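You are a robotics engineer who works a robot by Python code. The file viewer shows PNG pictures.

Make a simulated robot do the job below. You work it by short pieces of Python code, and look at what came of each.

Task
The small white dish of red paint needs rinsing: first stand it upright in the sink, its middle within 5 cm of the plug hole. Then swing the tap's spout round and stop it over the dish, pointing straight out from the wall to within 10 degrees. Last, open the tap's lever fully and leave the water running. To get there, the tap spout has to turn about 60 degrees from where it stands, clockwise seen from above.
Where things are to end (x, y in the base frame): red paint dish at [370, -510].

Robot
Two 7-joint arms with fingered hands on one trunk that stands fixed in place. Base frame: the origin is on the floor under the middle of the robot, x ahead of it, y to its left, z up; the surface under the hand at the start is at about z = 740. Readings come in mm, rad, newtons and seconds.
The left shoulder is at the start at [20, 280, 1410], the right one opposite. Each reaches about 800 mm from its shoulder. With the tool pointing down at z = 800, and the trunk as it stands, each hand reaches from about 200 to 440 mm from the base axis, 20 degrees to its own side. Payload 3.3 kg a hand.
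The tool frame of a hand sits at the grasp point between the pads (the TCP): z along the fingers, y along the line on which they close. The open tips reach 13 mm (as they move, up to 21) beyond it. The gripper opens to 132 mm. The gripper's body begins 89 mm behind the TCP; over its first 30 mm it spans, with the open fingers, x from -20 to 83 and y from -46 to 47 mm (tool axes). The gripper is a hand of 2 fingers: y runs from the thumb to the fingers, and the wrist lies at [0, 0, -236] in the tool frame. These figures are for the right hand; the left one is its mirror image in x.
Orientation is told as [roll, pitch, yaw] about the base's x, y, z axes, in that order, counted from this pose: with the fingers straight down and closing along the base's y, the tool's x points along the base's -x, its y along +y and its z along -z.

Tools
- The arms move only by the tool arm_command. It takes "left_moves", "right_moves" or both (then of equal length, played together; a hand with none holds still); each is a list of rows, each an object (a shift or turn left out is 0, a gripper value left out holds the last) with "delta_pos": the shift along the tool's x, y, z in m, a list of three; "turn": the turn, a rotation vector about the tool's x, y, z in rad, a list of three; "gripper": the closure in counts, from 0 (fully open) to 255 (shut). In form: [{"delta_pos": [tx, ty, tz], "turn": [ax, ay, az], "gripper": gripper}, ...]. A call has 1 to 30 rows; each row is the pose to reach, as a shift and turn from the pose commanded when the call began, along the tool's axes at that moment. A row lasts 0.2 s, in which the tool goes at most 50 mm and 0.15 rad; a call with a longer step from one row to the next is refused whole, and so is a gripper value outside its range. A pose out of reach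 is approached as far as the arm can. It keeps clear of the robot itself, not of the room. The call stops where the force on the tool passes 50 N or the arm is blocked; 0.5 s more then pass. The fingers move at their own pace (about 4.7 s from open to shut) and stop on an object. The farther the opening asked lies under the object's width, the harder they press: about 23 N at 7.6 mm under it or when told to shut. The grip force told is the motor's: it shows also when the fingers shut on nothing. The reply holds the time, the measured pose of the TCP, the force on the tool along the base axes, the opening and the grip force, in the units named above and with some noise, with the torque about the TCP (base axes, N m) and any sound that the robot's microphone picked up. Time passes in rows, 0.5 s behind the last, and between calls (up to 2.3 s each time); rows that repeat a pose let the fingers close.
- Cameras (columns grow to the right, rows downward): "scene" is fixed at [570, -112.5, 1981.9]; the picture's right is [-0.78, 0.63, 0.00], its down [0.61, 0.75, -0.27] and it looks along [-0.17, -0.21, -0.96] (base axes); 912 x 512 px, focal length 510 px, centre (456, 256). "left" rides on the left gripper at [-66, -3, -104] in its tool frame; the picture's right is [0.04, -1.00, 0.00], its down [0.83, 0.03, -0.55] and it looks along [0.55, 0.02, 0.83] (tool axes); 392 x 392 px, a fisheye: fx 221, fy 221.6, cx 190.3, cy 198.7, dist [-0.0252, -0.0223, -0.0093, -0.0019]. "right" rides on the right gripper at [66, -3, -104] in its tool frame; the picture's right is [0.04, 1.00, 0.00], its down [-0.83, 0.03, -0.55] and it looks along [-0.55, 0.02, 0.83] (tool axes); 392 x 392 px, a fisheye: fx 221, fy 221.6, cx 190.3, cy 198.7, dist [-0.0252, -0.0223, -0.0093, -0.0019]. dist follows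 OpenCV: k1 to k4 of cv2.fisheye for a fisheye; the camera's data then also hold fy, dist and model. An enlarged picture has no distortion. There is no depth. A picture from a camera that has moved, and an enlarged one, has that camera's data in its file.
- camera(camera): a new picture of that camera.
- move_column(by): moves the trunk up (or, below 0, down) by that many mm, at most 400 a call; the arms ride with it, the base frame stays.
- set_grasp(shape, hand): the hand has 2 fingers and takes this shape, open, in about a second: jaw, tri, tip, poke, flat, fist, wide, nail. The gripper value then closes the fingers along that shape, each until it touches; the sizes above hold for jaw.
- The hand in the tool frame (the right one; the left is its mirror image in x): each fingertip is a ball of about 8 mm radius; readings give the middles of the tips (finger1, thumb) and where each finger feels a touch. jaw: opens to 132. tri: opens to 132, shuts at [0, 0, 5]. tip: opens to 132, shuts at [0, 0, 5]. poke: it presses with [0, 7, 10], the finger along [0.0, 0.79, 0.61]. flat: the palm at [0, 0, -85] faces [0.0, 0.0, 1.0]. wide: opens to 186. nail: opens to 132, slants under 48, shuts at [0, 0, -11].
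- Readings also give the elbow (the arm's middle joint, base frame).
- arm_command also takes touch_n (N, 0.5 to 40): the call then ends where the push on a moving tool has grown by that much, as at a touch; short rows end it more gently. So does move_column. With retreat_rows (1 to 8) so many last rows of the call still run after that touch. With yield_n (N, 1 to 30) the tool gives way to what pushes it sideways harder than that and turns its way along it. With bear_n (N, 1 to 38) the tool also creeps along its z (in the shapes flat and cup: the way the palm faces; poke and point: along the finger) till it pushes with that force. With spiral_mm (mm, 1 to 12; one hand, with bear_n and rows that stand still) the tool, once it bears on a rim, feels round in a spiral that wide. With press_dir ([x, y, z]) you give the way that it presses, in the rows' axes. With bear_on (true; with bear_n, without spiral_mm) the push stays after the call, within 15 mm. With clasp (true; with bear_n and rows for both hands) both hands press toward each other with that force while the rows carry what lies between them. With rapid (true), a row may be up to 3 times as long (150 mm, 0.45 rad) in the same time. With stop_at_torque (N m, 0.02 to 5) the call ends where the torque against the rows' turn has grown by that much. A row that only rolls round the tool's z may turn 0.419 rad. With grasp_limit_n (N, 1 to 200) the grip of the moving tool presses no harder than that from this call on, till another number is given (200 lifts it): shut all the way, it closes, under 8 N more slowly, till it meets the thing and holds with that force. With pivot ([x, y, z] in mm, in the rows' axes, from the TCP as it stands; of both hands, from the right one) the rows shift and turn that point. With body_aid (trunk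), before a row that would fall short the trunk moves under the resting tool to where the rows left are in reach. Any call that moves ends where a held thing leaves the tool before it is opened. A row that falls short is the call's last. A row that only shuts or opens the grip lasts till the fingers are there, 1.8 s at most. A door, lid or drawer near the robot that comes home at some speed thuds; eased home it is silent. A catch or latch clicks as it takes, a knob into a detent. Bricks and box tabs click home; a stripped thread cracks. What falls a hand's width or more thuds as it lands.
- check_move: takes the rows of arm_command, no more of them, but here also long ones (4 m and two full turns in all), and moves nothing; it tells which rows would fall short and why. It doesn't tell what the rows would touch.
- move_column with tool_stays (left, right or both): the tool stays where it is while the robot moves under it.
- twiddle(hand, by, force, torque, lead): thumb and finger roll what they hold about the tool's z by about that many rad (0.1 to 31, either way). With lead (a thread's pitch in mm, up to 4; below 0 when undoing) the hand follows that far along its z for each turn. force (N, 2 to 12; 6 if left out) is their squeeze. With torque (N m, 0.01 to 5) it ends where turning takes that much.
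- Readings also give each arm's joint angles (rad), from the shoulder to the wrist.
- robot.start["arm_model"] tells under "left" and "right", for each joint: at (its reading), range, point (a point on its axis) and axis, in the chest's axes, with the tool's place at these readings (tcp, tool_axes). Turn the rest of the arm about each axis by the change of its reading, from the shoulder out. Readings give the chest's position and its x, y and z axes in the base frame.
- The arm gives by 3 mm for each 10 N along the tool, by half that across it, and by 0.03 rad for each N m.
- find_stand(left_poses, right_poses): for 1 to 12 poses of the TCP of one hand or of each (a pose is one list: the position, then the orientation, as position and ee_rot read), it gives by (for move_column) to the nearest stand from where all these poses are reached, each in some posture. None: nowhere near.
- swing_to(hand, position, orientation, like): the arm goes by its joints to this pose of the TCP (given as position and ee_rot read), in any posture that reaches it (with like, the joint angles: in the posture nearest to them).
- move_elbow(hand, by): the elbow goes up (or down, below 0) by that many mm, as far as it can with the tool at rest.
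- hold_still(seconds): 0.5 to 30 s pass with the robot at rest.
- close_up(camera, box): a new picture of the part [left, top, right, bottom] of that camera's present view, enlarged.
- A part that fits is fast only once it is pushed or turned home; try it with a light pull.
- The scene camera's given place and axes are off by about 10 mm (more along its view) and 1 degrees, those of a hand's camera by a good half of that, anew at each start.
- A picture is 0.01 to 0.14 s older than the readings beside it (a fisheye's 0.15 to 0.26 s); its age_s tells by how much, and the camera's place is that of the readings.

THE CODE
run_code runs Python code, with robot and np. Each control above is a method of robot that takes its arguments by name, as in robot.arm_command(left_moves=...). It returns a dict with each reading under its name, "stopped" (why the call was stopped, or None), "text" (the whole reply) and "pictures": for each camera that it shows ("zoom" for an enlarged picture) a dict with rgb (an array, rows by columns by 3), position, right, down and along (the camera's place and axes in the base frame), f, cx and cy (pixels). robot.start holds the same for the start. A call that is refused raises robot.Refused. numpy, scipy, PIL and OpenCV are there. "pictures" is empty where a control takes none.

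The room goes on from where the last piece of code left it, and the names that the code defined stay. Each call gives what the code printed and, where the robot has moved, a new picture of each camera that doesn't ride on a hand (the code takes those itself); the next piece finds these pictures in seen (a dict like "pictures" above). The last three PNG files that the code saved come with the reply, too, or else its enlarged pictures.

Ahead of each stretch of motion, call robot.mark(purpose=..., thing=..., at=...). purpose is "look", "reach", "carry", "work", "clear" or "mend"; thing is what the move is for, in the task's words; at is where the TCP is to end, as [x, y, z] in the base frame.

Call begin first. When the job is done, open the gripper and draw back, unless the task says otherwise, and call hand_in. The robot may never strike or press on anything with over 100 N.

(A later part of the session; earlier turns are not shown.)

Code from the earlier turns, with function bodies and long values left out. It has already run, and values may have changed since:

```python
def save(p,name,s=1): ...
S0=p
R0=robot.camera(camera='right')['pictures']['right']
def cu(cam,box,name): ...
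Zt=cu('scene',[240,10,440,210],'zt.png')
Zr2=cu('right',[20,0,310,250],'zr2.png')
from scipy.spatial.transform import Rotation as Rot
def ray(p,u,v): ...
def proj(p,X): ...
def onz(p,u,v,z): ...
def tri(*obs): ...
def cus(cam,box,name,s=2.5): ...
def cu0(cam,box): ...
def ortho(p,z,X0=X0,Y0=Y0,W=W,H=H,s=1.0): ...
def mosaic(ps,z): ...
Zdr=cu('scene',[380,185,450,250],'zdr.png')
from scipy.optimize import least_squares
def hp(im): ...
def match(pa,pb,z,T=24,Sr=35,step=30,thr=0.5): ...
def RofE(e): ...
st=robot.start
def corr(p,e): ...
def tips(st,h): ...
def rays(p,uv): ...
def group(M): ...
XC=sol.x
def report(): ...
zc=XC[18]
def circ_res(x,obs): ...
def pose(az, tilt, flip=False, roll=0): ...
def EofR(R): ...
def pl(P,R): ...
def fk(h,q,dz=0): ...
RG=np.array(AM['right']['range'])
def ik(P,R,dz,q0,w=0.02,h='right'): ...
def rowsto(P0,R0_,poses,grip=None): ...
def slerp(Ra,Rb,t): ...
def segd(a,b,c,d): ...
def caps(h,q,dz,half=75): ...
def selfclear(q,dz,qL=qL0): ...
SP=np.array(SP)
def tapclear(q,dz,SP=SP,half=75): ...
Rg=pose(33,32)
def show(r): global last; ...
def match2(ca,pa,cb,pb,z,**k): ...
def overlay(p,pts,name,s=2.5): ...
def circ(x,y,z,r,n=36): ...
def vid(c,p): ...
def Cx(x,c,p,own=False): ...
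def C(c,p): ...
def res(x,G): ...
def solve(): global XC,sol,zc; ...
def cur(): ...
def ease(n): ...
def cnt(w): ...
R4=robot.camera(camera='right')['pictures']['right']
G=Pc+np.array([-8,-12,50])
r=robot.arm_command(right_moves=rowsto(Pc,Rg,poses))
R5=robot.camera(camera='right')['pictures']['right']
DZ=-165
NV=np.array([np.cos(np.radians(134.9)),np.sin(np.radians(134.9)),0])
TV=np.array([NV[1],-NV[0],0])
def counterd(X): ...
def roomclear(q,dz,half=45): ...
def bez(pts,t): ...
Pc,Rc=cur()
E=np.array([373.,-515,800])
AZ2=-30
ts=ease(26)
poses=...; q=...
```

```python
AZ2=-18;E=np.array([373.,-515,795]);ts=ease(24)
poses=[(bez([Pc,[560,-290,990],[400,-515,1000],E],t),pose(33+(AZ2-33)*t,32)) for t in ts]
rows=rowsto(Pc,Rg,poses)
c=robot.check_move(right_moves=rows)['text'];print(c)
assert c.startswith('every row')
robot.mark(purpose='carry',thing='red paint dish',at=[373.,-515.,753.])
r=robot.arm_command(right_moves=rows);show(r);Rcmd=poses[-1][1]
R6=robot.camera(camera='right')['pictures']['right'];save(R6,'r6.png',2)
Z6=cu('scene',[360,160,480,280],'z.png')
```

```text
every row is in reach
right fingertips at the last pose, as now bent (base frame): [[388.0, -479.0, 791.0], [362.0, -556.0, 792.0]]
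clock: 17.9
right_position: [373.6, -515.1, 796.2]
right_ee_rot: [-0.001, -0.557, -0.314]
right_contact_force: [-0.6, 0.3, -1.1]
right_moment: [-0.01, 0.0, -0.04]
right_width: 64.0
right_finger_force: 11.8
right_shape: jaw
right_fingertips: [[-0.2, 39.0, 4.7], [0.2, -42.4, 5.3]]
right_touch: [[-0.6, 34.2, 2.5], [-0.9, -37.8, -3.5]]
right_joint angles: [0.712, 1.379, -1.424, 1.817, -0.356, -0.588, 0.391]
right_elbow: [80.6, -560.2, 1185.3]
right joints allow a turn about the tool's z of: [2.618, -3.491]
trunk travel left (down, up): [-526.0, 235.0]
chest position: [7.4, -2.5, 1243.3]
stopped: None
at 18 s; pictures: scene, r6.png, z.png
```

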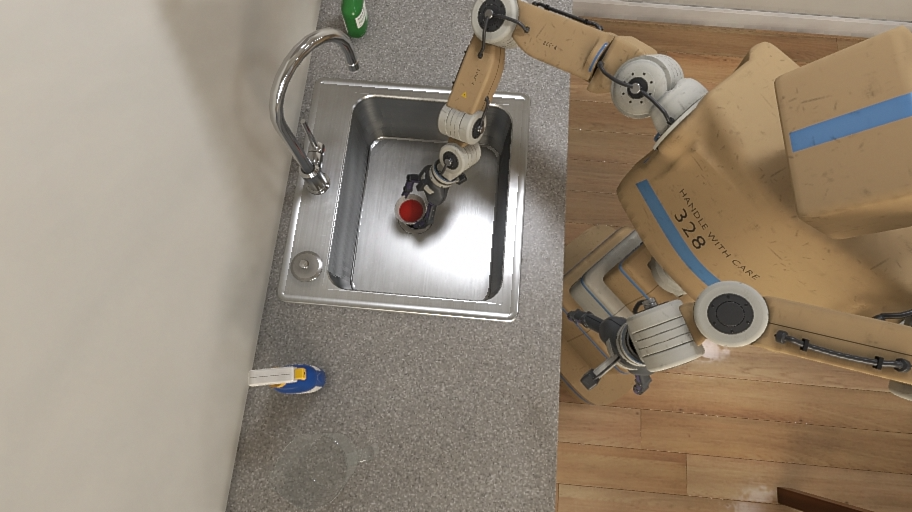

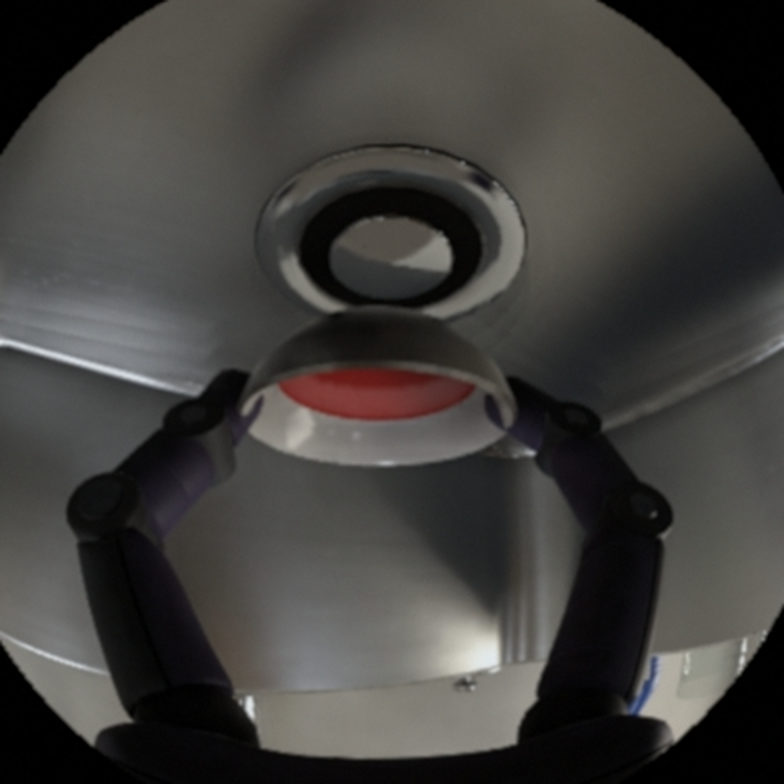

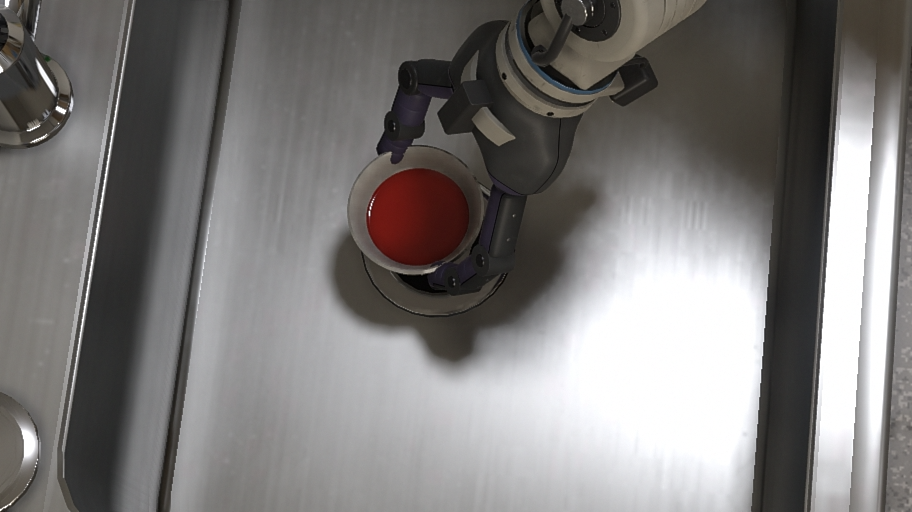

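```python
obs=[(C('S',Zdr),[(320,255),(604.5,255),(462,120),(462,389)]),(C('R',R6),np.array([(254,238),(528,240),(391,143)])/2)]
s=least_squares(circ_res,[370,-510,740,45],args=(obs,));print('drain',s.x,s.fun);drain=s.x
Pc,Rc=cur();zt=drain[2]+19
zs=list(np.arange(Pc[2]-5,zt+5,-5));zs+=list(np.arange(zs[-1]-2,zt-8,-2))
robot.mark(purpose='carry',thing='red paint dish',at=[373.,-515.,float(zt)])
r=robot.arm_command(right_moves=rowsto(Pc,Rcmd,[([Pc[0],Pc[1],z],Rcmd) for z in zs]),touch_n=2.5);show(r)
R7=robot.camera(camera='right')['pictures']['right'];save(R7,'r7.png',2)
Z6=cu('scene',[360,160,480,280],'z.png')
```

```text
drain [ 369.748 -511.122  742.977   45.655] [-0.157  0.41  -0.075  0.302  0.229 -0.383 -0.326]
clock: 20.9
right_position: [373.0, -516.7, 759.9]
right_ee_rot: [-0.001, -0.558, -0.313]
right_contact_force: [-1.2, 0.8, -1.7]
right_moment: [0.01, 0.01, 0.01]
right_width: 59.3
right_finger_force: 11.9
right_shape: jaw
right_fingertips: [[-0.4, 35.6, 4.9], [-0.4, -38.7, 4.7]]
right_touch: [[-1.2, 33.0, 2.8], [-1.4, -36.1, -7.5]]
right_joint angles: [0.648, 1.299, -1.454, 1.702, -0.237, -0.565, 0.33]
right_elbow: [85.2, -554.8, 1158.2]
right joints allow a turn about the tool's z of: [2.793, -3.491]
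trunk travel left (down, up): [-526.0, 235.0]
chest position: [7.5, -2.5, 1243.3]
stopped in row 13 (right hand): the force on the tool changed by as much as was asked; the commanded pose now lies on the row's line, as far along as the tool got
stopped: stopped in row 13 (right hand): the force on the tool changed by as much as was asked; the commanded pose now lies on the row's line, as far along as the tool got
at 21 s; pictures: scene, r7.png, z.png
```

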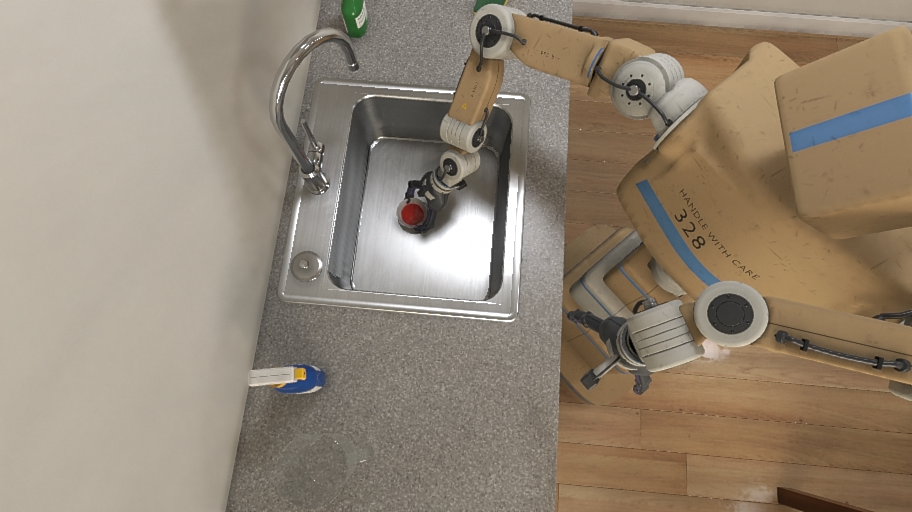

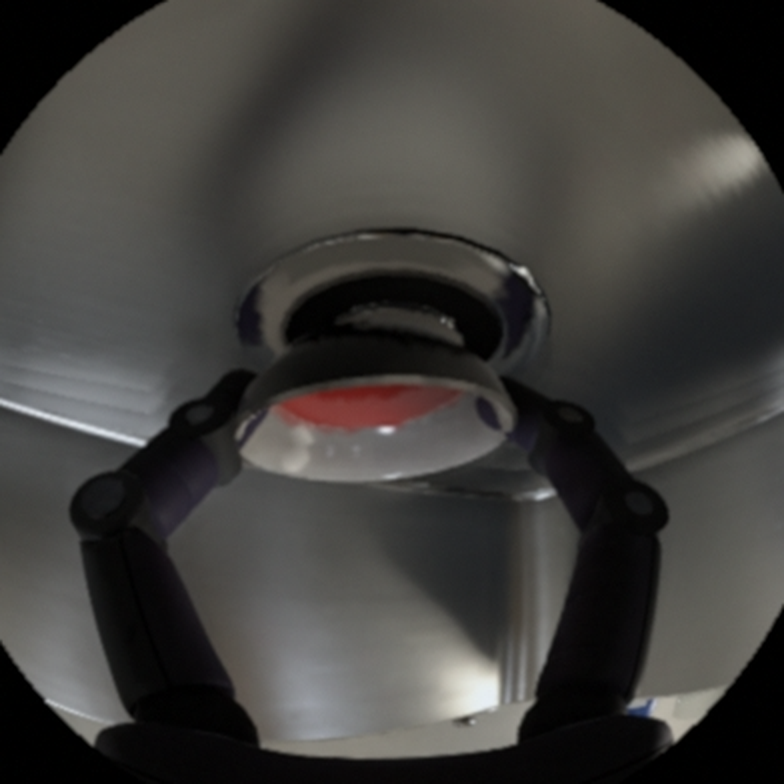

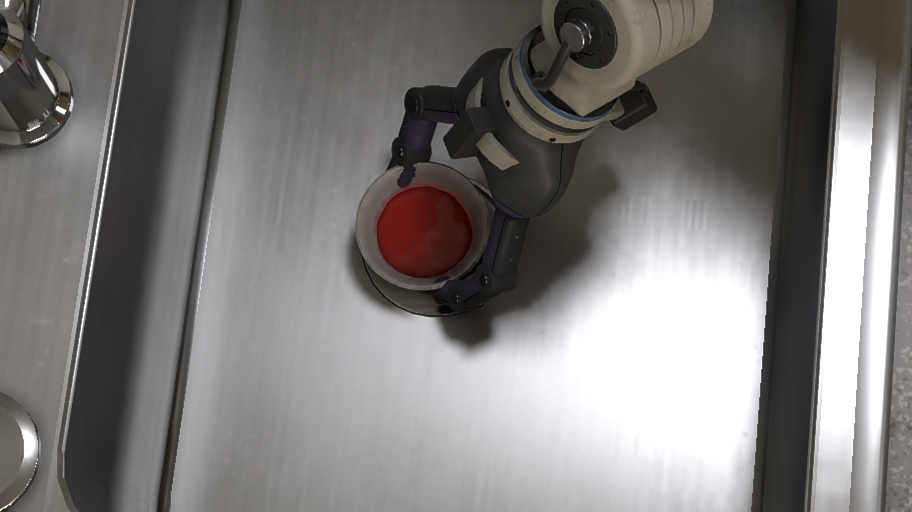

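```python
Pc,Rc=cur()
robot.mark(purpose='clear',thing='red paint dish',at=[float(a) for a in Pc])
r=robot.arm_command(right_moves=[{'gripper':cnt(100)}]);show(r)
R8=robot.camera(camera='right')['pictures']['right'];save(R8,'r8.png',2)
Z8=cu('scene',[380,185,450,250],'z.png')
Zr8=cus('right',[110,100,280,270],'zr8.png')
```

```text
clock: 22.7
right_position: [374.2, -514.3, 759.6]
right_ee_rot: [-0.001, -0.556, -0.314]
right_contact_force: [-0.3, -1.2, -0.3]
right_mean force: [0.02, 0.13, -0.42]
right_moment: [-0.02, 0.03, 0.01]
right_width: 100.7
right_finger_force: 0.1
right_shape: jaw
right_fingertips: [[0.5, 58.4, 5.5], [-0.3, -58.7, 4.2]]
right_joint angles: [0.648, 1.297, -1.454, 1.703, -0.239, -0.569, 0.33]
right_elbow: [85.2, -554.8, 1158.2]
right joints allow a turn about the tool's z of: [2.793, -3.491]
trunk travel left (down, up): [-526.0, 235.0]
chest position: [7.4, -2.4, 1243.3]
stopped: None
at 23 s; pictures: scene, r8.png, z.png, zr8.png
```

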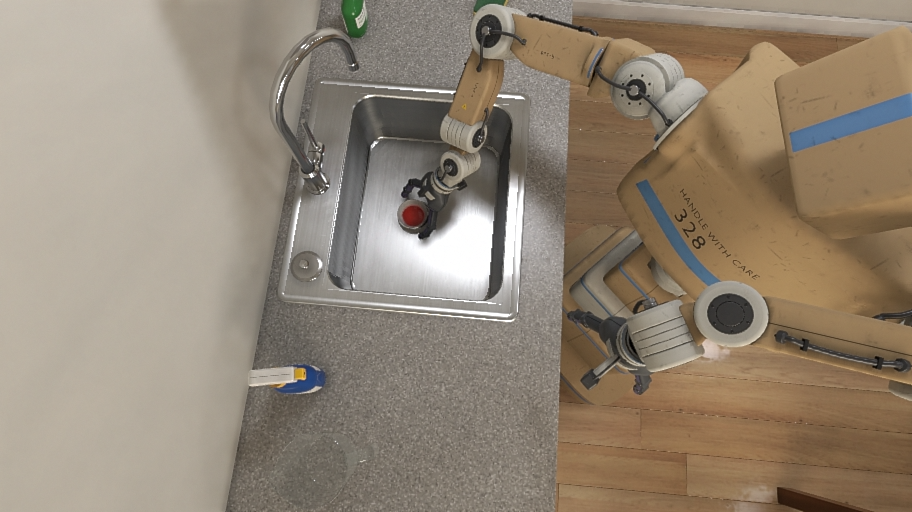

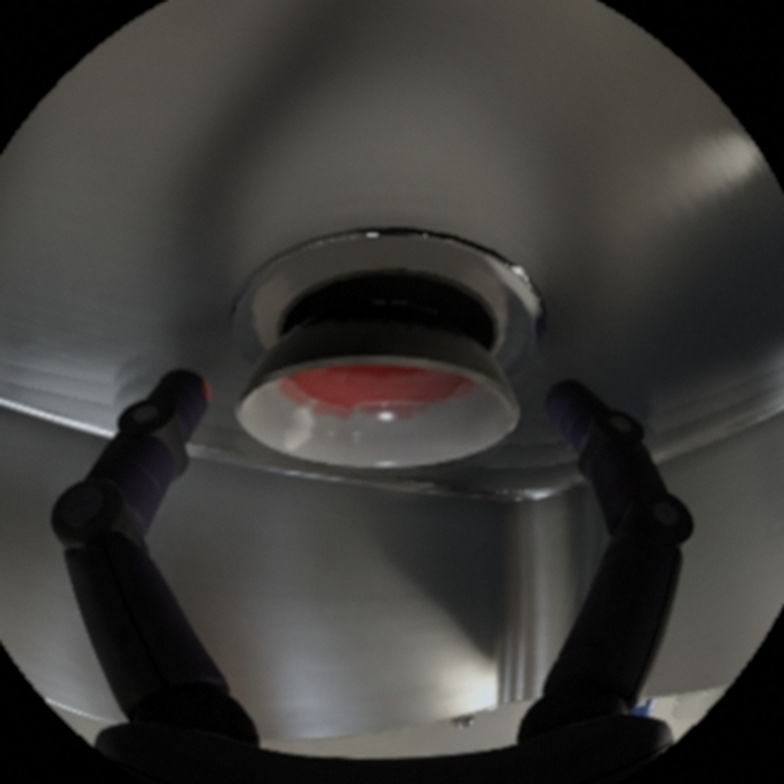

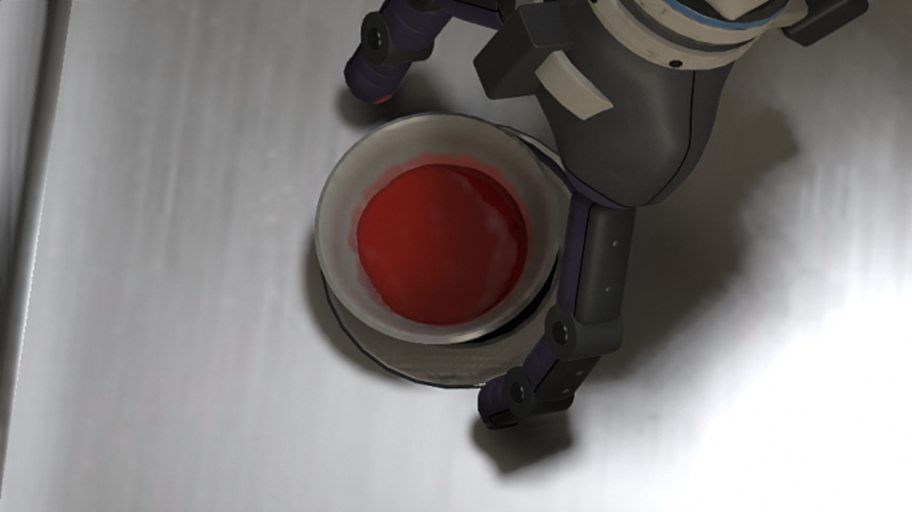

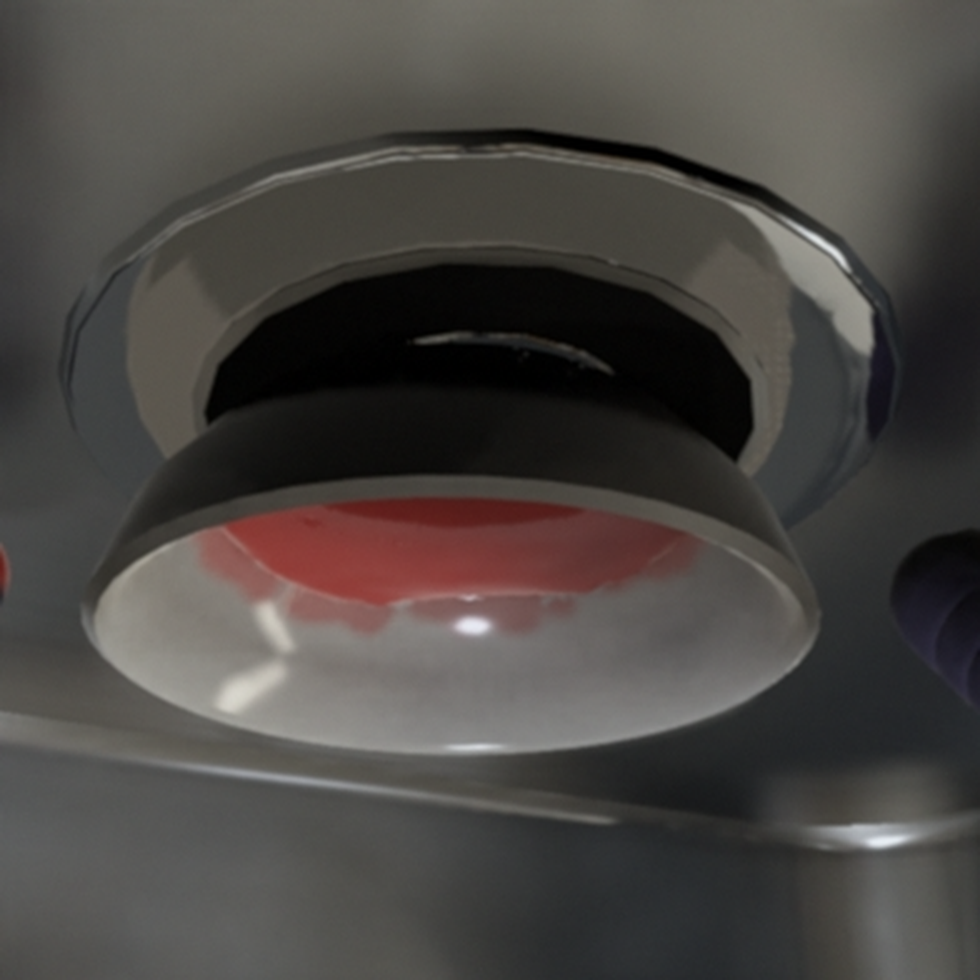

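```python
obs=[(C('S',Z8),[(315,228),(563,228),(439,112),(439,343)]),(C('R',Zr8),np.array([(80,620),(822,620),(470,485),(465,755)])/2.5)]
s=least_squares(circ_res,[370,-510,765,39],args=(obs,));print('dish',s.x,s.fun);dish=s.x
TB=np.array([514.4,-655.4,0])
def noz(a,z=1145,r=186): return TB+[r*np.cos(np.radians(a)),r*np.sin(np.radians(a)),z]
q0=np.array(last['right_joint angles'])
for dz in (-165,-60):
  for tilt in (45,60,75):
    for a0,a1 in ((-45,-45),(-25,-45),(-10,-45)):
        q=q0;o=[]
        for t in np.linspace(0,1,4):
            q,e=ik(noz(194-59*t),pose(a0+(a1-a0)*t,tilt),dz,q);o.append((q,e))
        print(dz,tilt,a0,a1,o[0][0].round(2),o[-1][0].round(2),round(max(a[1] for a in o),2),fk('right',o[0][0],dz)[2][3].round(),fk('right',o[-1][0],dz)[2][3].round())
```

```text
dish [ 373.187 -516.026  764.835   38.999] [-0.039  0.587 -0.766  0.257  0.644 -0.618 -0.104  0.04 ]
-165 45 -45 -45 [ 0.91  1.81 -0.53  1.81 -1.38 -0.35  0.8 ] [-0.2   2.34  0.27  2.27 -1.22 -0.22  1.79] 0.0 [  -7. -566. 1299.] [  88. -484. 1444.]
-165 45 -25 -45 [ 0.82  2.06 -0.77  1.75 -0.86  0.07  0.42] [-0.17  2.43  0.16  2.28 -1.09 -0.21  1.81] 0.0 [ -53. -546. 1342.] [  86. -466. 1462.]
-165 45 -10 -45 [ 0.81  2.06 -0.83  1.58 -0.77  0.36  0.11] [-0.17  2.43  0.16  2.28 -1.09 -0.21  1.8 ] 0.0 [ -51. -547. 1341.] [  86. -467. 1461.]
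-165 60 -45 -45 [ 0.94  2.02 -0.91  2.09 -0.86 -0.59  0.84] [-0.38  2.52  0.22  2.46 -1.27 -0.6   2.22] 0.85 [ -55. -551. 1323.] [ 134. -445. 1459.]
-165 60 -25 -45 [ 0.95  2.19 -1.17  1.96 -0.34 -0.12  0.39] [-0.38  2.52  0.22  2.46 -1.27 -0.6   2.22] 0.64 [ -94. -532. 1341.] [ 134. -445. 1459.]
-165 60 -10 -45 [ 0.97  2.17 -1.25  1.75 -0.22  0.27  0.18] [-0.38  2.52  0.22  2.46 -1.27 -0.6   2.22] 0.5 [ -92. -535. 1335.] [ 134. -445. 1459.]
-165 75 -45 -45 [ 0.93  2.09 -1.33  2.21 -0.05 -0.89  0.42] [ 0.09  1.26 -0.15  2.46 -0.   -1.77 -0.16] 4.88 [ -71. -546. 1322.] [  57. -556. 1157.]
-165 75 -25 -45 [ 0.96  2.2  -1.54  2.03  0.27 -0.27  0.19] [ 0.09  1.26 -0.15  2.46 -0.   -1.77 -0.16] 4.68 [ -99. -532. 1331.] [  57. -556. 1157.]
-165 75 -10 -45 [ 0.98  2.17 -1.6   1.79  0.35  0.19  0.16] [ 0.09  1.26 -0.15  2.46 -0.   -1.77 -0.16] 3.68 [ -96. -536. 1323.] [  57. -556. 1157.]
-60 45 -45 -45 [ 0.87  1.87 -1.01  1.9  -0.88 -0.46  0.8 ] [-0.59  2.23  0.31  2.3  -1.19 -0.58  1.92] 0.0 [ -18. -565. 1403.] [ 146. -504. 1490.]
-60 45 -25 -45 [ 0.82  2.   -1.17  1.81 -0.48 -0.08  0.39] [ 2.4   1.1  -2.52  2.27 -1.42 -0.6   1.86] 0.92 [ -44. -555. 1426.] [ 138. -531. 1444.]
-60 45 -10 -45 [ 0.79  2.   -1.22  1.64 -0.35  0.24  0.15] [ 2.4   1.1  -2.52  2.27 -1.42 -0.6   1.86] 0.92 [ -42. -555. 1427.] [ 138. -531. 1444.]
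-60 60 -45 -45 [ 0.83  1.95 -1.33  2.07 -0.27 -0.77  0.62] [-0.89  2.52  0.27  2.39 -1.42 -0.93  2.57] 1.11 [ -35. -560. 1411.] [ 225. -444. 1481.]
-60 60 -25 -45 [ 0.82  2.05 -1.52  1.92  0.13 -0.25  0.27] [ 2.23  1.19 -2.52  2.33 -1.42 -1.04  1.9 ] 6.02 [ -57. -551. 1426.] [ 132. -543. 1409.]
-60 60 -10 -45 [ 0.82  2.03 -1.59  1.7   0.24  0.16  0.16] [ 0.21  1.39 -0.71  2.41  0.67 -1.65 -0.42] 0.0 [ -55. -553. 1421.] [  56. -562. 1285.]
-60 75 -45 -45 [ 0.65  1.81 -1.64  2.05  0.81 -0.92  0.  ] [-0.    0.27 -0.14  2.37  1.42 -0.81 -2.26] 6.47 [  -6. -569. 1383.] [  47. -352. 1069.]
-60 75 -25 -45 [ 0.87  1.93 -1.9   1.87  0.74 -0.32  0.06] [-0.    0.27 -0.14  2.37  1.42 -0.81 -2.26] 3.13 [ -44. -562. 1393.] [  47. -352. 1069.]
-60 75 -10 -45 [ 0.77  1.89 -1.9   1.61  0.85  0.08  0.18] [-0.    0.27 -0.14  2.37  1.42 -0.81 -2.26] 0.6 [ -32. -564. 1392.] [  47. -352. 1069.]
at 23 s; pictures: none, as the robot has not moved
```

```python
MID=RG.mean(1);HALF=(RG[:,1]-RG[:,0])/2
def ikm(P,R,dz,q0,w=0.05):
    def f(q):
        p,r,_=fk('right',q,dz)
        return np.concatenate([(p-P)/5,Rot.from_matrix(r@R.T).as_rotvec()*50,w*(q-q0),0.15*((q-MID)/HALF)**3])
    s=least_squares(f,np.clip(q0,RG[:,0]+.03,RG[:,1]-.03),bounds=(RG[:,0]+.02,RG[:,1]-.02),max_nfev=40)
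    return s.x,np.linalg.norm(s.fun[:6])
def marg(q): return float(np.min(np.minimum(q-RG[:,0],RG[:,1]-q)))
import time;t0=time.time();out=[]
for dz in (-165,0):
  for (rr,zz) in ((186,1160),(160,1241)):
    for tilt in (32,45):
      for a0,a1 in ((-15,-15),(-15,-45),(10,-45)):
        q=q0;o=[]
        for t in np.linspace(0,1,4):
            q,e=ikm(noz(194-59*t,zz,rr),pose(a0+(a1-a0)*t,tilt),dz,q);o.append((q,e))
        print(dz,rr,tilt,a0,a1,o[0][0].round(2),o[-1][0].round(2),round(max(a[1] for a in o),2),round(min(marg(a[0]) for a in o),2),fk('right',o[0][0],dz)[2][3].round(),fk('right',o[-1][0],dz)[2][3].round())
print(time.time()-t0)
```

```text
-165 186 32 -15 -15 [ 0.28  2.1  -0.37  1.38 -1.    0.48  0.19] [ 0.14  2.19  0.01  2.   -1.01  0.22  0.87] 0.0 0.38 [   8. -536. 1385.] [  25. -517. 1417.]
-165 186 32 -15 -45 [ 0.28  2.1  -0.37  1.38 -1.    0.48  0.19] [-0.15  2.37  0.24  2.01 -1.17  0.15  1.55] 0.0 0.19 [   8. -536. 1385.] [  80. -477. 1453.]
-165 186 32 10 -45 [-0.05  2.07 -0.22  0.96 -1.06  0.91 -0.44] [-0.15  2.37  0.24  2.01 -1.16  0.15  1.55] 0.01 0.19 [  55. -538. 1379.] [  80. -477. 1453.]
-165 186 45 -15 -15 [ 0.78  2.08 -0.76  1.63 -0.81  0.29  0.22] [ 0.45  2.08 -0.24  2.22 -0.94 -0.07  0.89] 0.0 0.29 [ -53. -543. 1350.] [ -14. -537. 1381.]
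-165 186 45 -15 -45 [ 0.78  2.08 -0.76  1.63 -0.81  0.29  0.22] [-0.15  2.38  0.24  2.25 -1.19 -0.17  1.77] 0.0 0.19 [ -53. -543. 1350.] [  79. -476. 1455.]
-165 186 45 10 -45 [ 0.45  2.06 -0.72  1.24 -0.62  0.87 -0.17] [-0.15  2.38  0.24  2.25 -1.18 -0.16  1.77] 0.0 0.19 [ -12. -546. 1362.] [  79. -475. 1455.]
-165 160 32 -15 -15 [-0.02  2.28 -0.15  1.11 -1.04  0.74  0.18] [ 0.04  2.33  0.15  1.68 -1.08  0.47  0.72] 0.0 0.24 [  53. -504. 1431.] [  40. -488. 1450.]
-165 160 32 -15 -45 [-0.02  2.28 -0.15  1.11 -1.04  0.74  0.18] [-0.15  2.49  0.28  1.69 -1.24  0.37  1.3 ] 0.0 0.08 [  53. -504. 1431.] [  82. -450. 1475.]
-165 160 32 10 -45 [-0.21  2.3  -0.39  0.84 -0.61  1.27 -0.04] [-0.15  2.49  0.28  1.69 -1.23  0.37  1.3 ] 0.01 0.08 [  86. -504. 1422.] [  82. -450. 1475.]
-165 160 45 -15 -15 [ 0.43  2.16 -0.37  1.45 -0.89  0.46  0.29] [ 0.31  2.19  0.01  1.95 -1.01  0.18  0.81] 0.0 0.38 [ -19. -527. 1397.] [  -4. -517. 1415.]
-165 160 45 -15 -45 [ 0.43  2.16 -0.37  1.45 -0.89  0.46  0.29] [-0.06  2.43  0.29  1.98 -1.23  0.06  1.51] 0.0 0.13 [ -19. -527. 1397.] [  61. -463. 1470.]
-165 160 45 10 -45 [ 0.15  2.17 -0.45  1.05 -0.61  1.05 -0.06] [-0.06  2.44  0.29  1.98 -1.22  0.06  1.51] 0.0 0.13 [  23. -527. 1402.] [  61. -462. 1471.]
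0 186 32 -15 -15 [ 0.63  1.84 -0.94  1.51 -0.72  0.17  0.16] [ 0.63  1.58 -0.57  2.06 -1.19 -0.34  0.68] 0.0 0.28 [   2. -566. 1466.] [  47. -571. 1415.]
0 186 32 -15 -45 [ 0.63  1.84 -0.94  1.51 -0.72  0.17  0.16] [-0.61  2.19  0.25  2.11 -0.99 -0.35  1.66] 0.0 0.38 [   2. -566. 1466.] [ 143. -513. 1538.]
0 186 32 10 -45 [ 0.24  1.79 -0.64  1.18 -0.72  0.6  -0.34] [ 2.06  1.25 -2.1   2.07 -1.45 -0.46  1.57] 0.0 0.02 [  32. -567. 1461.] [ 129. -548. 1453.]
0 186 45 -15 -15 [ 0.73  1.95 -1.33  1.68 -0.2   0.09  0.22] [ 0.77  1.77 -1.06  2.23 -0.61 -0.55  0.55] 0.0 0.28 [ -29. -560. 1477.] [   7. -570. 1446.]
0 186 45 -15 -45 [ 0.73  1.95 -1.33  1.68 -0.2   0.09  0.22] [ 2.1   1.14 -2.34  2.24 -1.45 -0.76  1.89] 0.0 0.02 [ -29. -560. 1477.] [ 151. -536. 1464.]
0 186 45 10 -45 [ 0.6   1.84 -1.26  1.29 -0.14  0.67 -0.11] [ 2.1   1.14 -2.34  2.24 -1.45 -0.76  1.89] 0.0 0.02 [  -1. -567. 1459.] [ 151. -536. 1464.]
0 160 32 -15 -15 [ 0.4   1.82 -0.38  1.41 -1.07  0.19  0.12] [-0.02  2.04 -0.07  1.97 -0.88  0.01  0.79] 0.02 0.39 [  20. -564. 1479.] [  52. -540. 1540.]
0 160 32 -15 -45 [ 0.4   1.82 -0.38  1.41 -1.07  0.19  0.12] [-0.38  2.26  0.22  1.99 -1.06 -0.09  1.54] 0.02 0.31 [  20. -564. 1479.] [ 117. -501. 1576.]
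0 160 32 10 -45 [-0.03  1.95 -0.34  1.15 -0.76  0.74 -0.23] [-0.38  2.26  0.22  1.99 -1.05 -0.09  1.54] 0.0 0.31 [  51. -553. 1510.] [ 117. -501. 1577.]
0 160 45 -15 -15 [ 0.86  1.95 -1.02  1.67 -0.63  0.12  0.21] [ 0.56  1.84 -0.53  2.16 -0.88 -0.31  0.69] 0.0 0.36 [ -35. -559. 1479.] [   8. -564. 1477.]
0 160 45 -15 -45 [ 0.86  1.95 -1.02  1.67 -0.63  0.12  0.21] [-0.43  2.27  0.22  2.2  -1.09 -0.44  1.76] 0.0 0.3 [ -35. -559. 1479.] [ 125. -499. 1574.]
0 160 45 10 -45 [ 0.49  1.91 -0.87  1.29 -0.46  0.7  -0.16] [-0.42  2.28  0.21  2.2  -1.08 -0.44  1.76] 0.0 0.29 [   1. -561. 1487.] [ 125. -497. 1575.]
3.142646551132202
at 23 s; pictures: none, as the robot has not moved
```

```python
BT=onz(C('S',Zt),499,52,zc);print('bottle',BT)
o,d=ray(C('R',Zr2),0,92);k=np.linalg.norm((BT-o)[:2])/np.linalg.norm(d[:2]);print('bottle seen up to',o+k*d)
def spout(a):
    Rz=Rot.from_euler('z',a-193.85,degrees=True).as_matrix();return (SP-TB)@Rz.T+TB
def clears(q,dz,a,half=75):
    cs=caps('right',q,dz,half);S=spout(a)
    dd=[min(segd(a_,b,S[i],S[i+1])-r-13 for i in range(len(S)-1)) for a_,b,r in cs]
    return dict(arm=round(min(dd[:5])),f1=round(dd[5]),th=round(dd[6]),room=round(roomclear(q,dz,half)),bottle=round(min(segd(a_,b,BT,BT+[0,0,230])-r-35 for a_,b,r in cs)),wall=round(min(min(a_@NV,b@NV)+893-r for a_,b,r in cs)))
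TILT=48
def pushpose(a,az,gap=0,z=1150):
    R=pose(az,TILT);return noz(a,z)-R@np.array([0,82+12.5+gap,-8]),R
Pc,Rc=cur()
P1,R1_=pushpose(194,-8,15)
ts=ease(22)
poses=[(bez([Pc,Pc+[-40,15,200],[230,-720,1090],P1],t),pose(-18+10*t,32+(TILT-32)*t)) for t in ts]
q=np.array(last['right_joint angles'])
for P,R in poses:
    q,e=ikm(P,R,DZ,q,w=0.3);print(P.round(),q.round(2),round(e,2),clears(q,DZ,194))
arc=[]
for t in np.linspace(0,1,7):
    P,R=pushpose(194-59*t,-8-30*t);arc.append((P,R));q,e=ikm(P,R,DZ,q,w=0.3);print(P.round(),q.round(2),round(e,2),clears(q,DZ,194-59*t))
print(robot.check_move(right_moves=rowsto(Pc,Rcmd,poses+arc))['text'])
```

```text
bottle [ 206.518 -922.726  911.449]
bottle seen up to [ 177.132 -919.328 1019.827]
[ 373. -514.  763.] [ 0.64  1.29 -1.45  1.68 -0.25 -0.55  0.33] 0.0 {'arm': 176, 'f1': 272, 'th': 249, 'room': 66, 'bottle': 298, 'wall': 215}
[ 371. -514.  773.] [ 0.64  1.32 -1.43  1.72 -0.26 -0.56  0.33] 0.0 {'arm': 175, 'f1': 269, 'th': 245, 'room': 67, 'bottle': 296, 'wall': 216}
[ 368. -514.  789.] [ 0.64  1.36 -1.41  1.79 -0.28 -0.58  0.34] 0.0 {'arm': 173, 'f1': 264, 'th': 238, 'room': 72, 'bottle': 295, 'wall': 218}
[ 362. -516.  810.] [ 0.65  1.43 -1.39  1.86 -0.3  -0.59  0.36] 0.0 {'arm': 170, 'f1': 259, 'th': 229, 'room': 81, 'bottle': 296, 'wall': 220}
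[ 356. -520.  835.] [ 0.66  1.51 -1.37  1.94 -0.33 -0.58  0.37] 0.0 {'arm': 168, 'f1': 254, 'th': 218, 'room': 90, 'bottle': 299, 'wall': 222}
[ 347. -527.  862.] [ 0.67  1.6  -1.35  2.02 -0.35 -0.56  0.38] 0.0 {'arm': 169, 'f1': 246, 'th': 206, 'room': 90, 'bottle': 300, 'wall': 221}
[ 338. -539.  891.] [ 0.68  1.71 -1.33  2.08 -0.36 -0.5   0.38] 0.0 {'arm': 170, 'f1': 235, 'th': 190, 'room': 93, 'bottle': 283, 'wall': 219}
[ 328. -555.  921.] [ 0.69  1.82 -1.31  2.12 -0.35 -0.42  0.38] 0.0 {'arm': 149, 'f1': 209, 'th': 163, 'room': 94, 'bottle': 264, 'wall': 214}
[ 318. -574.  951.] [ 0.71  1.94 -1.31  2.13 -0.34 -0.31  0.36] 0.0 {'arm': 126, 'f1': 181, 'th': 135, 'room': 82, 'bottle': 242, 'wall': 207}
[ 308. -597.  979.] [ 0.74  2.04 -1.3   2.1  -0.33 -0.18  0.33] 0.0 {'arm': 103, 'f1': 154, 'th': 108, 'room': 76, 'bottle': 217, 'wall': 197}
[ 299. -623. 1007.] [ 0.76  2.11 -1.29  2.04 -0.33 -0.05  0.29] 0.0 {'arm': 85, 'f1': 129, 'th': 85, 'room': 83, 'bottle': 191, 'wall': 184}
[ 292. -650. 1032.] [ 0.78  2.16 -1.28  1.95 -0.34  0.09  0.26] 0.0 {'arm': 73, 'f1': 107, 'th': 70, 'room': 100, 'bottle': 163, 'wall': 169}
[ 288. -677. 1055.] [ 0.79  2.18 -1.25  1.84 -0.35  0.22  0.22] 0.0 {'arm': 67, 'f1': 82, 'th': 67, 'room': 121, 'bottle': 136, 'wall': 152}
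[ 286. -703. 1075.] [ 0.78  2.18 -1.22  1.72 -0.37  0.34  0.18] 0.0 {'arm': 64, 'f1': 58, 'th': 74, 'room': 141, 'bottle': 112, 'wall': 134}
[ 287. -728. 1092.] [ 0.76  2.15 -1.18  1.58 -0.38  0.45  0.14] 0.0 {'arm': 64, 'f1': 34, 'th': 87, 'room': 158, 'bottle': 91, 'wall': 115}
[ 291. -750. 1107.] [ 0.71  2.12 -1.13  1.44 -0.4   0.54  0.11] 0.0 {'arm': 68, 'f1': 12, 'th': 100, 'room': 173, 'bottle': 75, 'wall': 96}
[ 297. -768. 1119.] [ 0.65  2.07 -1.06  1.31 -0.41  0.63  0.08] 0.0 {'arm': 72, 'f1': -4, 'th': 111, 'room': 185, 'bottle': 65, 'wall': 78}
[ 304. -783. 1129.] [ 0.56  2.03 -0.99  1.18 -0.41  0.7   0.06] 0.0 {'arm': 75, 'f1': -10, 'th': 119, 'room': 195, 'bottle': 58, 'wall': 62}
[ 312. -795. 1136.] [ 0.47  2.   -0.91  1.07 -0.4   0.76  0.06] 0.0 {'arm': 77, 'f1': -5, 'th': 125, 'room': 202, 'bottle': 55, 'wall': 48}
[ 318. -803. 1141.] [ 0.37  1.97 -0.84  0.98 -0.38  0.81  0.06] 0.0 {'arm': 78, 'f1': 2, 'th': 129, 'room': 207, 'bottle': 55, 'wall': 37}
[ 323. -808. 1144.] [ 0.3   1.95 -0.78  0.92 -0.36  0.85  0.07] 0.0 {'arm': 79, 'f1': 6, 'th': 131, 'room': 210, 'bottle': 56, 'wall': 31}
[ 325. -810. 1145.] [ 0.27  1.95 -0.76  0.9  -0.36  0.86  0.07] 0.0 {'arm': 79, 'f1': 8, 'th': 132, 'room': 211, 'bottle': 57, 'wall': 28}
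[ 327. -795. 1145.] [ 0.38  1.98 -0.82  1.03 -0.39  0.78  0.07] 0.0 {'arm': 68, 'f1': -6, 'th': 118, 'room': 211, 'bottle': 68, 'wall': 37}
[ 313. -762. 1145.] [ 0.62  2.11 -0.99  1.39 -0.4   0.53  0.19] 0.0 {'arm': 67, 'f1': -6, 'th': 118, 'room': 211, 'bottle': 78, 'wall': 75}
[ 306. -729. 1145.] [ 0.73  2.21 -1.02  1.66 -0.44  0.32  0.31] 0.0 {'arm': 67, 'f1': -6, 'th': 118, 'room': 211, 'bottle': 96, 'wall': 109}
[ 304. -695. 1145.] [ 0.78  2.27 -0.99  1.89 -0.52  0.13  0.46] 0.0 {'arm': 67, 'f1': -6, 'th': 118, 'room': 211, 'bottle': 124, 'wall': 141}
[ 307. -662. 1145.] [ 0.78  2.28 -0.9   2.07 -0.63 -0.05  0.64] 0.0 {'arm': 67, 'f1': -5, 'th': 118, 'room': 211, 'bottle': 156, 'wall': 168}
[ 316. -631. 1145.] [ 0.69  2.25 -0.73  2.2  -0.77 -0.19  0.89] 0.0 {'arm': 66, 'f1': -5, 'th': 117, 'room': 214, 'bottle': 189, 'wall': 190}
[ 329. -602. 1145.] [ 0.47  2.24 -0.47  2.3  -0.9  -0.29  1.2 ] 0.0 {'arm': 66, 'f1': -5, 'th': 117, 'room': 221, 'bottle': 222, 'wall': 207}
every row is in reach
right fingertips at the last pose, as now bent (base frame): [[367.0, -559.0, 1141.0], [294.0, -651.0, 1142.0]]
at 23 s; pictures: scene
```

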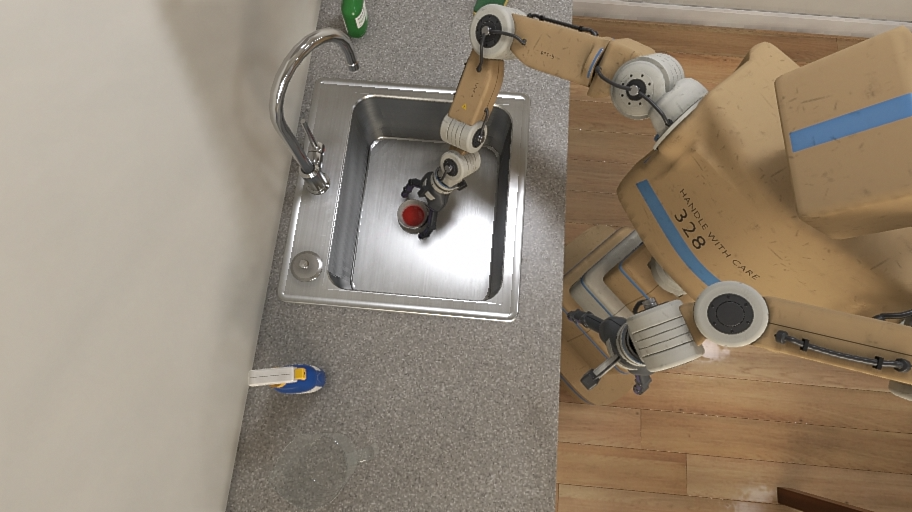

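```python
def toolpt(p,u,v,x):
    # ray in the tool frame, cut with the plane x=const
    B=np.stack([p['right'],p['down'],p['along']],1);Bt=RofE(st['right_ee_rot']).T@np.stack([R0['right'],R0['down'],R0['along']],1)
    R=B@Bt.T;P=np.array(p['position'])-R@(RofE(st['right_ee_rot']).T@(R0['position']-np.array(st['right_position'])))
    o,d=ray(Cx(XC,'R',p,True),u,v);o=R.T@(o-P);d=R.T@d;return o+d*(x-o[0])/d[0]
for nm,p,pts in (('132',R0,[(606,400,0),(637,426,11),(655,512,12),(144,390,0),(116,412,11),(103,500,12)]),('100',R8,[(567,398,0),(623,426,11),(671,516,12),(186,390,0),(143,414,11),(83,503,12)]),('64',R4,[(577,418,11),(647,508,12),(188,412,11),(96,503,12)])):
    print(nm,[toolpt(p,u/2,v/2,x).round().tolist() for u,v,x in pts])
Zb=cu('scene',[310,0,400,60],'zb.png')
```

```text
132 [[0.0, 74.0, 7.0], [11.0, 66.0, -22.0], [12.0, 54.0, -53.0], [0.0, -76.0, 6.0], [11.0, -69.0, -21.0], [12.0, -56.0, -51.0]]
100 [[0.0, 59.0, 7.0], [11.0, 61.0, -22.0], [12.0, 58.0, -54.0], [0.0, -61.0, 7.0], [11.0, -60.0, -21.0], [12.0, -61.0, -53.0]]
64 [[11.0, 48.0, -19.0], [12.0, 53.0, -51.0], [11.0, -48.0, -19.0], [12.0, -58.0, -52.0]]
at 23 s; pictures: zb.png
```

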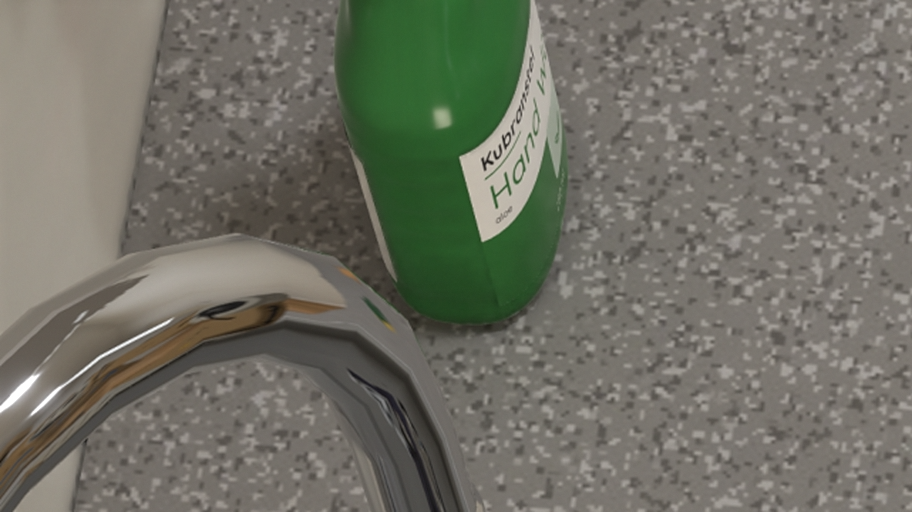

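```python
def caps(h,q,dz,half=59):
    P,R,J=fk(h,q,dz);sx=1 if h=='right' else -1
    T=lambda *v:P+R@np.array(v,float)
    return [(J[1],J[3],58),(J[3],J[4],55),(J[4],J[5],55),(J[5],T(0,0,-105),48),(T(-55*sx,0,-110),T(70*sx,0,-108),20),(T(0,58,-60),T(0,half,5),11),(T(0,-58,-60),T(0,-half,5),11)]
def pushpose(a,az,gap=0,z=1155):
    R=pose(az,TILT);return noz(a,z)-R@np.array([0,69.5+12.5+gap,-18]),R
A0,A1=-14,-36
P1,R1_=pushpose(194,A0,18)
ts=ease(22)
poses=[(bez([Pc,Pc+[-45,15,200],[230,-640,1080],[200,-780,1170],P1],t),pose(-18+(A0+18)*t,32+(TILT-32)*t)) for t in ts]
q=np.array(last['right_joint angles']);Pp=Pc
for P,R in poses:
    q,e=ikm(P,R,DZ,q,w=0.3);print(P.round(),round(np.linalg.norm(P-Pp)),q.round(2),round(e,2),clears(q,DZ,194,59));Pp=P
arc=[]
for t in np.linspace(0,1,7):
    P,R=pushpose(194-59*t,A0+(A1-A0)*t);arc.append((P,R));q,e=ikm(P,R,DZ,q,w=0.3);print(P.round(),q.round(2),round(e,2),clears(q,DZ,194-59*t,59))
print(robot.check_move(right_moves=rowsto(Pc,Rcmd,poses+arc))['text'])
```

```text
[ 373. -514.  764.] 5 [ 0.64  1.29 -1.45  1.68 -0.25 -0.55  0.33] 0.0 {'arm': 176, 'f1': 287, 'th': 250, 'room': 66, 'bottle': 297, 'wall': 225}
[ 370. -513.  778.] 14 [ 0.64  1.33 -1.43  1.74 -0.27 -0.57  0.34] 0.0 {'arm': 174, 'f1': 282, 'th': 245, 'room': 68, 'bottle': 296, 'wall': 228}
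[ 364. -514.  799.] 22 [ 0.65  1.39 -1.41  1.83 -0.3  -0.59  0.36] 0.0 {'arm': 172, 'f1': 275, 'th': 237, 'room': 75, 'bottle': 295, 'wall': 232}
[ 356. -516.  826.] 28 [ 0.66  1.47 -1.38  1.93 -0.34 -0.6   0.39] 0.0 {'arm': 170, 'f1': 265, 'th': 228, 'room': 87, 'bottle': 298, 'wall': 235}
[ 346. -521.  857.] 33 [ 0.68  1.58 -1.35  2.03 -0.38 -0.59  0.42] 0.0 {'arm': 171, 'f1': 253, 'th': 217, 'room': 83, 'bottle': 303, 'wall': 239}
[ 333. -531.  891.] 37 [ 0.7   1.7  -1.32  2.12 -0.42 -0.55  0.45] 0.0 {'arm': 172, 'f1': 238, 'th': 199, 'room': 83, 'bottle': 307, 'wall': 241}
[ 319. -545.  926.] 41 [ 0.72  1.84 -1.3   2.18 -0.43 -0.48  0.46] 0.0 {'arm': 146, 'f1': 227, 'th': 168, 'room': 95, 'bottle': 289, 'wall': 240}
[ 304. -564.  961.] 43 [ 0.75  1.98 -1.29  2.22 -0.43 -0.36  0.45] 0.0 {'arm': 123, 'f1': 211, 'th': 140, 'room': 97, 'bottle': 267, 'wall': 237}
[ 288. -587.  995.] 44 [ 0.78  2.11 -1.28  2.21 -0.42 -0.22  0.42] 0.0 {'arm': 106, 'f1': 181, 'th': 117, 'room': 94, 'bottle': 240, 'wall': 232}
[ 274. -614. 1027.] 44 [ 0.82  2.22 -1.27  2.15 -0.43 -0.07  0.37] 0.0 {'arm': 94, 'f1': 150, 'th': 97, 'room': 105, 'bottle': 211, 'wall': 223}
[ 262. -642. 1056.] 42 [ 0.86  2.28 -1.25  2.06 -0.45  0.08  0.32] 0.0 {'arm': 87, 'f1': 118, 'th': 83, 'room': 126, 'bottle': 181, 'wall': 211}
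[ 253. -671. 1082.] 40 [ 0.88  2.31 -1.23  1.95 -0.47  0.22  0.27] 0.0 {'arm': 87, 'f1': 89, 'th': 82, 'room': 151, 'bottle': 151, 'wall': 196}
[ 249. -699. 1103.] 35 [ 0.88  2.3  -1.2   1.82 -0.5   0.33  0.21] 0.0 {'arm': 90, 'f1': 66, 'th': 90, 'room': 172, 'bottle': 123, 'wall': 179}
[ 249. -724. 1120.] 31 [ 0.86  2.28 -1.16  1.68 -0.52  0.42  0.17] 0.0 {'arm': 96, 'f1': 50, 'th': 103, 'room': 189, 'bottle': 98, 'wall': 161}
[ 253. -747. 1133.] 26 [ 0.83  2.23 -1.13  1.55 -0.53  0.5   0.13] 0.0 {'arm': 97, 'f1': 39, 'th': 115, 'room': 202, 'bottle': 77, 'wall': 142}
[ 262. -765. 1141.] 22 [ 0.78  2.19 -1.08  1.43 -0.54  0.55  0.1 ] 0.0 {'arm': 95, 'f1': 30, 'th': 124, 'room': 210, 'bottle': 62, 'wall': 123}
[ 273. -779. 1146.] 19 [ 0.73  2.13 -1.03  1.33 -0.54  0.59  0.08] 0.0 {'arm': 90, 'f1': 23, 'th': 129, 'room': 215, 'bottle': 54, 'wall': 105}
[ 287. -788. 1147.] 17 [ 0.67  2.08 -0.98  1.25 -0.54  0.61  0.07] 0.0 {'arm': 83, 'f1': 18, 'th': 133, 'room': 216, 'bottle': 52, 'wall': 88}
[ 300. -795. 1147.] 15 [ 0.61  2.04 -0.92  1.18 -0.54  0.62  0.06] 0.0 {'arm': 76, 'f1': 16, 'th': 134, 'room': 216, 'bottle': 53, 'wall': 74}
[ 312. -798. 1145.] 12 [ 0.56  2.01 -0.87  1.14 -0.54  0.63  0.06] 0.0 {'arm': 69, 'f1': 17, 'th': 134, 'room': 214, 'bottle': 56, 'wall': 63}
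[ 320. -800. 1144.] 8 [ 0.53  1.99 -0.84  1.11 -0.53  0.62  0.06] 0.0 {'arm': 64, 'f1': 17, 'th': 134, 'room': 213, 'bottle': 58, 'wall': 56}
[ 323. -801. 1143.] 3 [ 0.51  1.98 -0.82  1.1  -0.54  0.62  0.05] 0.0 {'arm': 62, 'f1': 17, 'th': 134, 'room': 212, 'bottle': 59, 'wall': 53}
[ 327. -783. 1143.] [ 0.59  2.01 -0.86  1.22 -0.55  0.55  0.08] 0.0 {'arm': 48, 'f1': -1, 'th': 116, 'room': 212, 'bottle': 75, 'wall': 63}
[ 317. -751. 1143.] [ 0.75  2.11 -0.96  1.51 -0.55  0.36  0.21] 0.0 {'arm': 47, 'f1': -1, 'th': 116, 'room': 212, 'bottle': 97, 'wall': 96}
[ 312. -718. 1143.] [ 0.83  2.17 -0.98  1.74 -0.59  0.19  0.34] 0.0 {'arm': 47, 'f1': -1, 'th': 116, 'room': 212, 'bottle': 125, 'wall': 126}
[ 313. -686. 1143.] [ 0.85  2.21 -0.94  1.93 -0.66  0.04  0.49] 0.0 {'arm': 47, 'f1': -1, 'th': 116, 'room': 213, 'bottle': 155, 'wall': 152}
[ 319. -654. 1143.] [ 0.83  2.2  -0.84  2.08 -0.76 -0.11  0.67] 0.0 {'arm': 46, 'f1': -1, 'th': 116, 'room': 216, 'bottle': 186, 'wall': 173}
[ 330. -625. 1143.] [ 0.72  2.16 -0.67  2.19 -0.88 -0.22  0.89] 0.0 {'arm': 46, 'f1': -1, 'th': 116, 'room': 223, 'bottle': 218, 'wall': 190}
[ 346. -598. 1143.] [ 0.47  2.15 -0.41  2.26 -0.98 -0.3   1.15] 0.0 {'arm': 46, 'f1': -1, 'th': 116, 'room': 231, 'bottle': 249, 'wall': 201}
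every row is in reach
right fingertips at the last pose, as now bent (base frame): [[381.0, -554.0, 1140.0], [312.0, -648.0, 1140.0]]
at 23 s; pictures: scene
```

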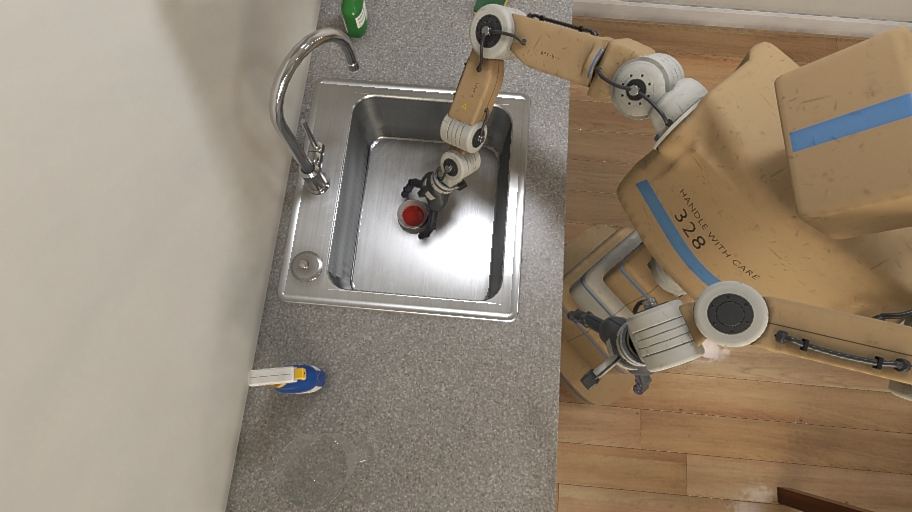

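```python
print('side wall t',onz(C('S',S0),600,20,0)@TV)
robot.mark(purpose='reach',thing='tap spout',at=[float(a) for a in P1])
r=robot.arm_command(right_moves=rowsto(Pc,Rcmd,poses));show(r);Rcmd=poses[-1][1];Pcmd=poses[-1][0]
R9=robot.camera(camera='right')['pictures']['right'];save(R9,'r9.png',2)
Z9=cu('scene',[240,0,440,200],'z9.png')
u0,v0=proj(C('R',R9),[480,-690,1000])[0]
Zr9=cus('right',[int(u0-70),int(v0-70),min(392,int(u0+70)),int(v0+70)],'zr9.png')
```

```text
side wall t -1374.9408746298302
clock: 28.1
right_position: [320.9, -801.0, 1143.8]
right_ee_rot: [0.006, -0.835, -0.247]
right_contact_force: [-0.2, -0.2, 0.1]
right_moment: [0.0, -0.03, -0.01]
right_width: 99.9
right_finger_force: 0.1
right_shape: jaw
right_fingertips: [[0.5, 58.4, 5.5], [-0.3, -58.7, 4.2]]
right_joint angles: [0.515, 2.035, -0.892, 1.162, -0.424, 0.641, 0.143]
right_elbow: [-13.8, -551.4, 1352.3]
right joints allow a turn about the tool's z of: [3.665, -4.538]
trunk travel left (down, up): [-526.0, 235.0]
chest position: [5.1, -4.3, 1245.7]
stopped: None
at 28 s; pictures: scene, r9.png, z9.png, zr9.png
```

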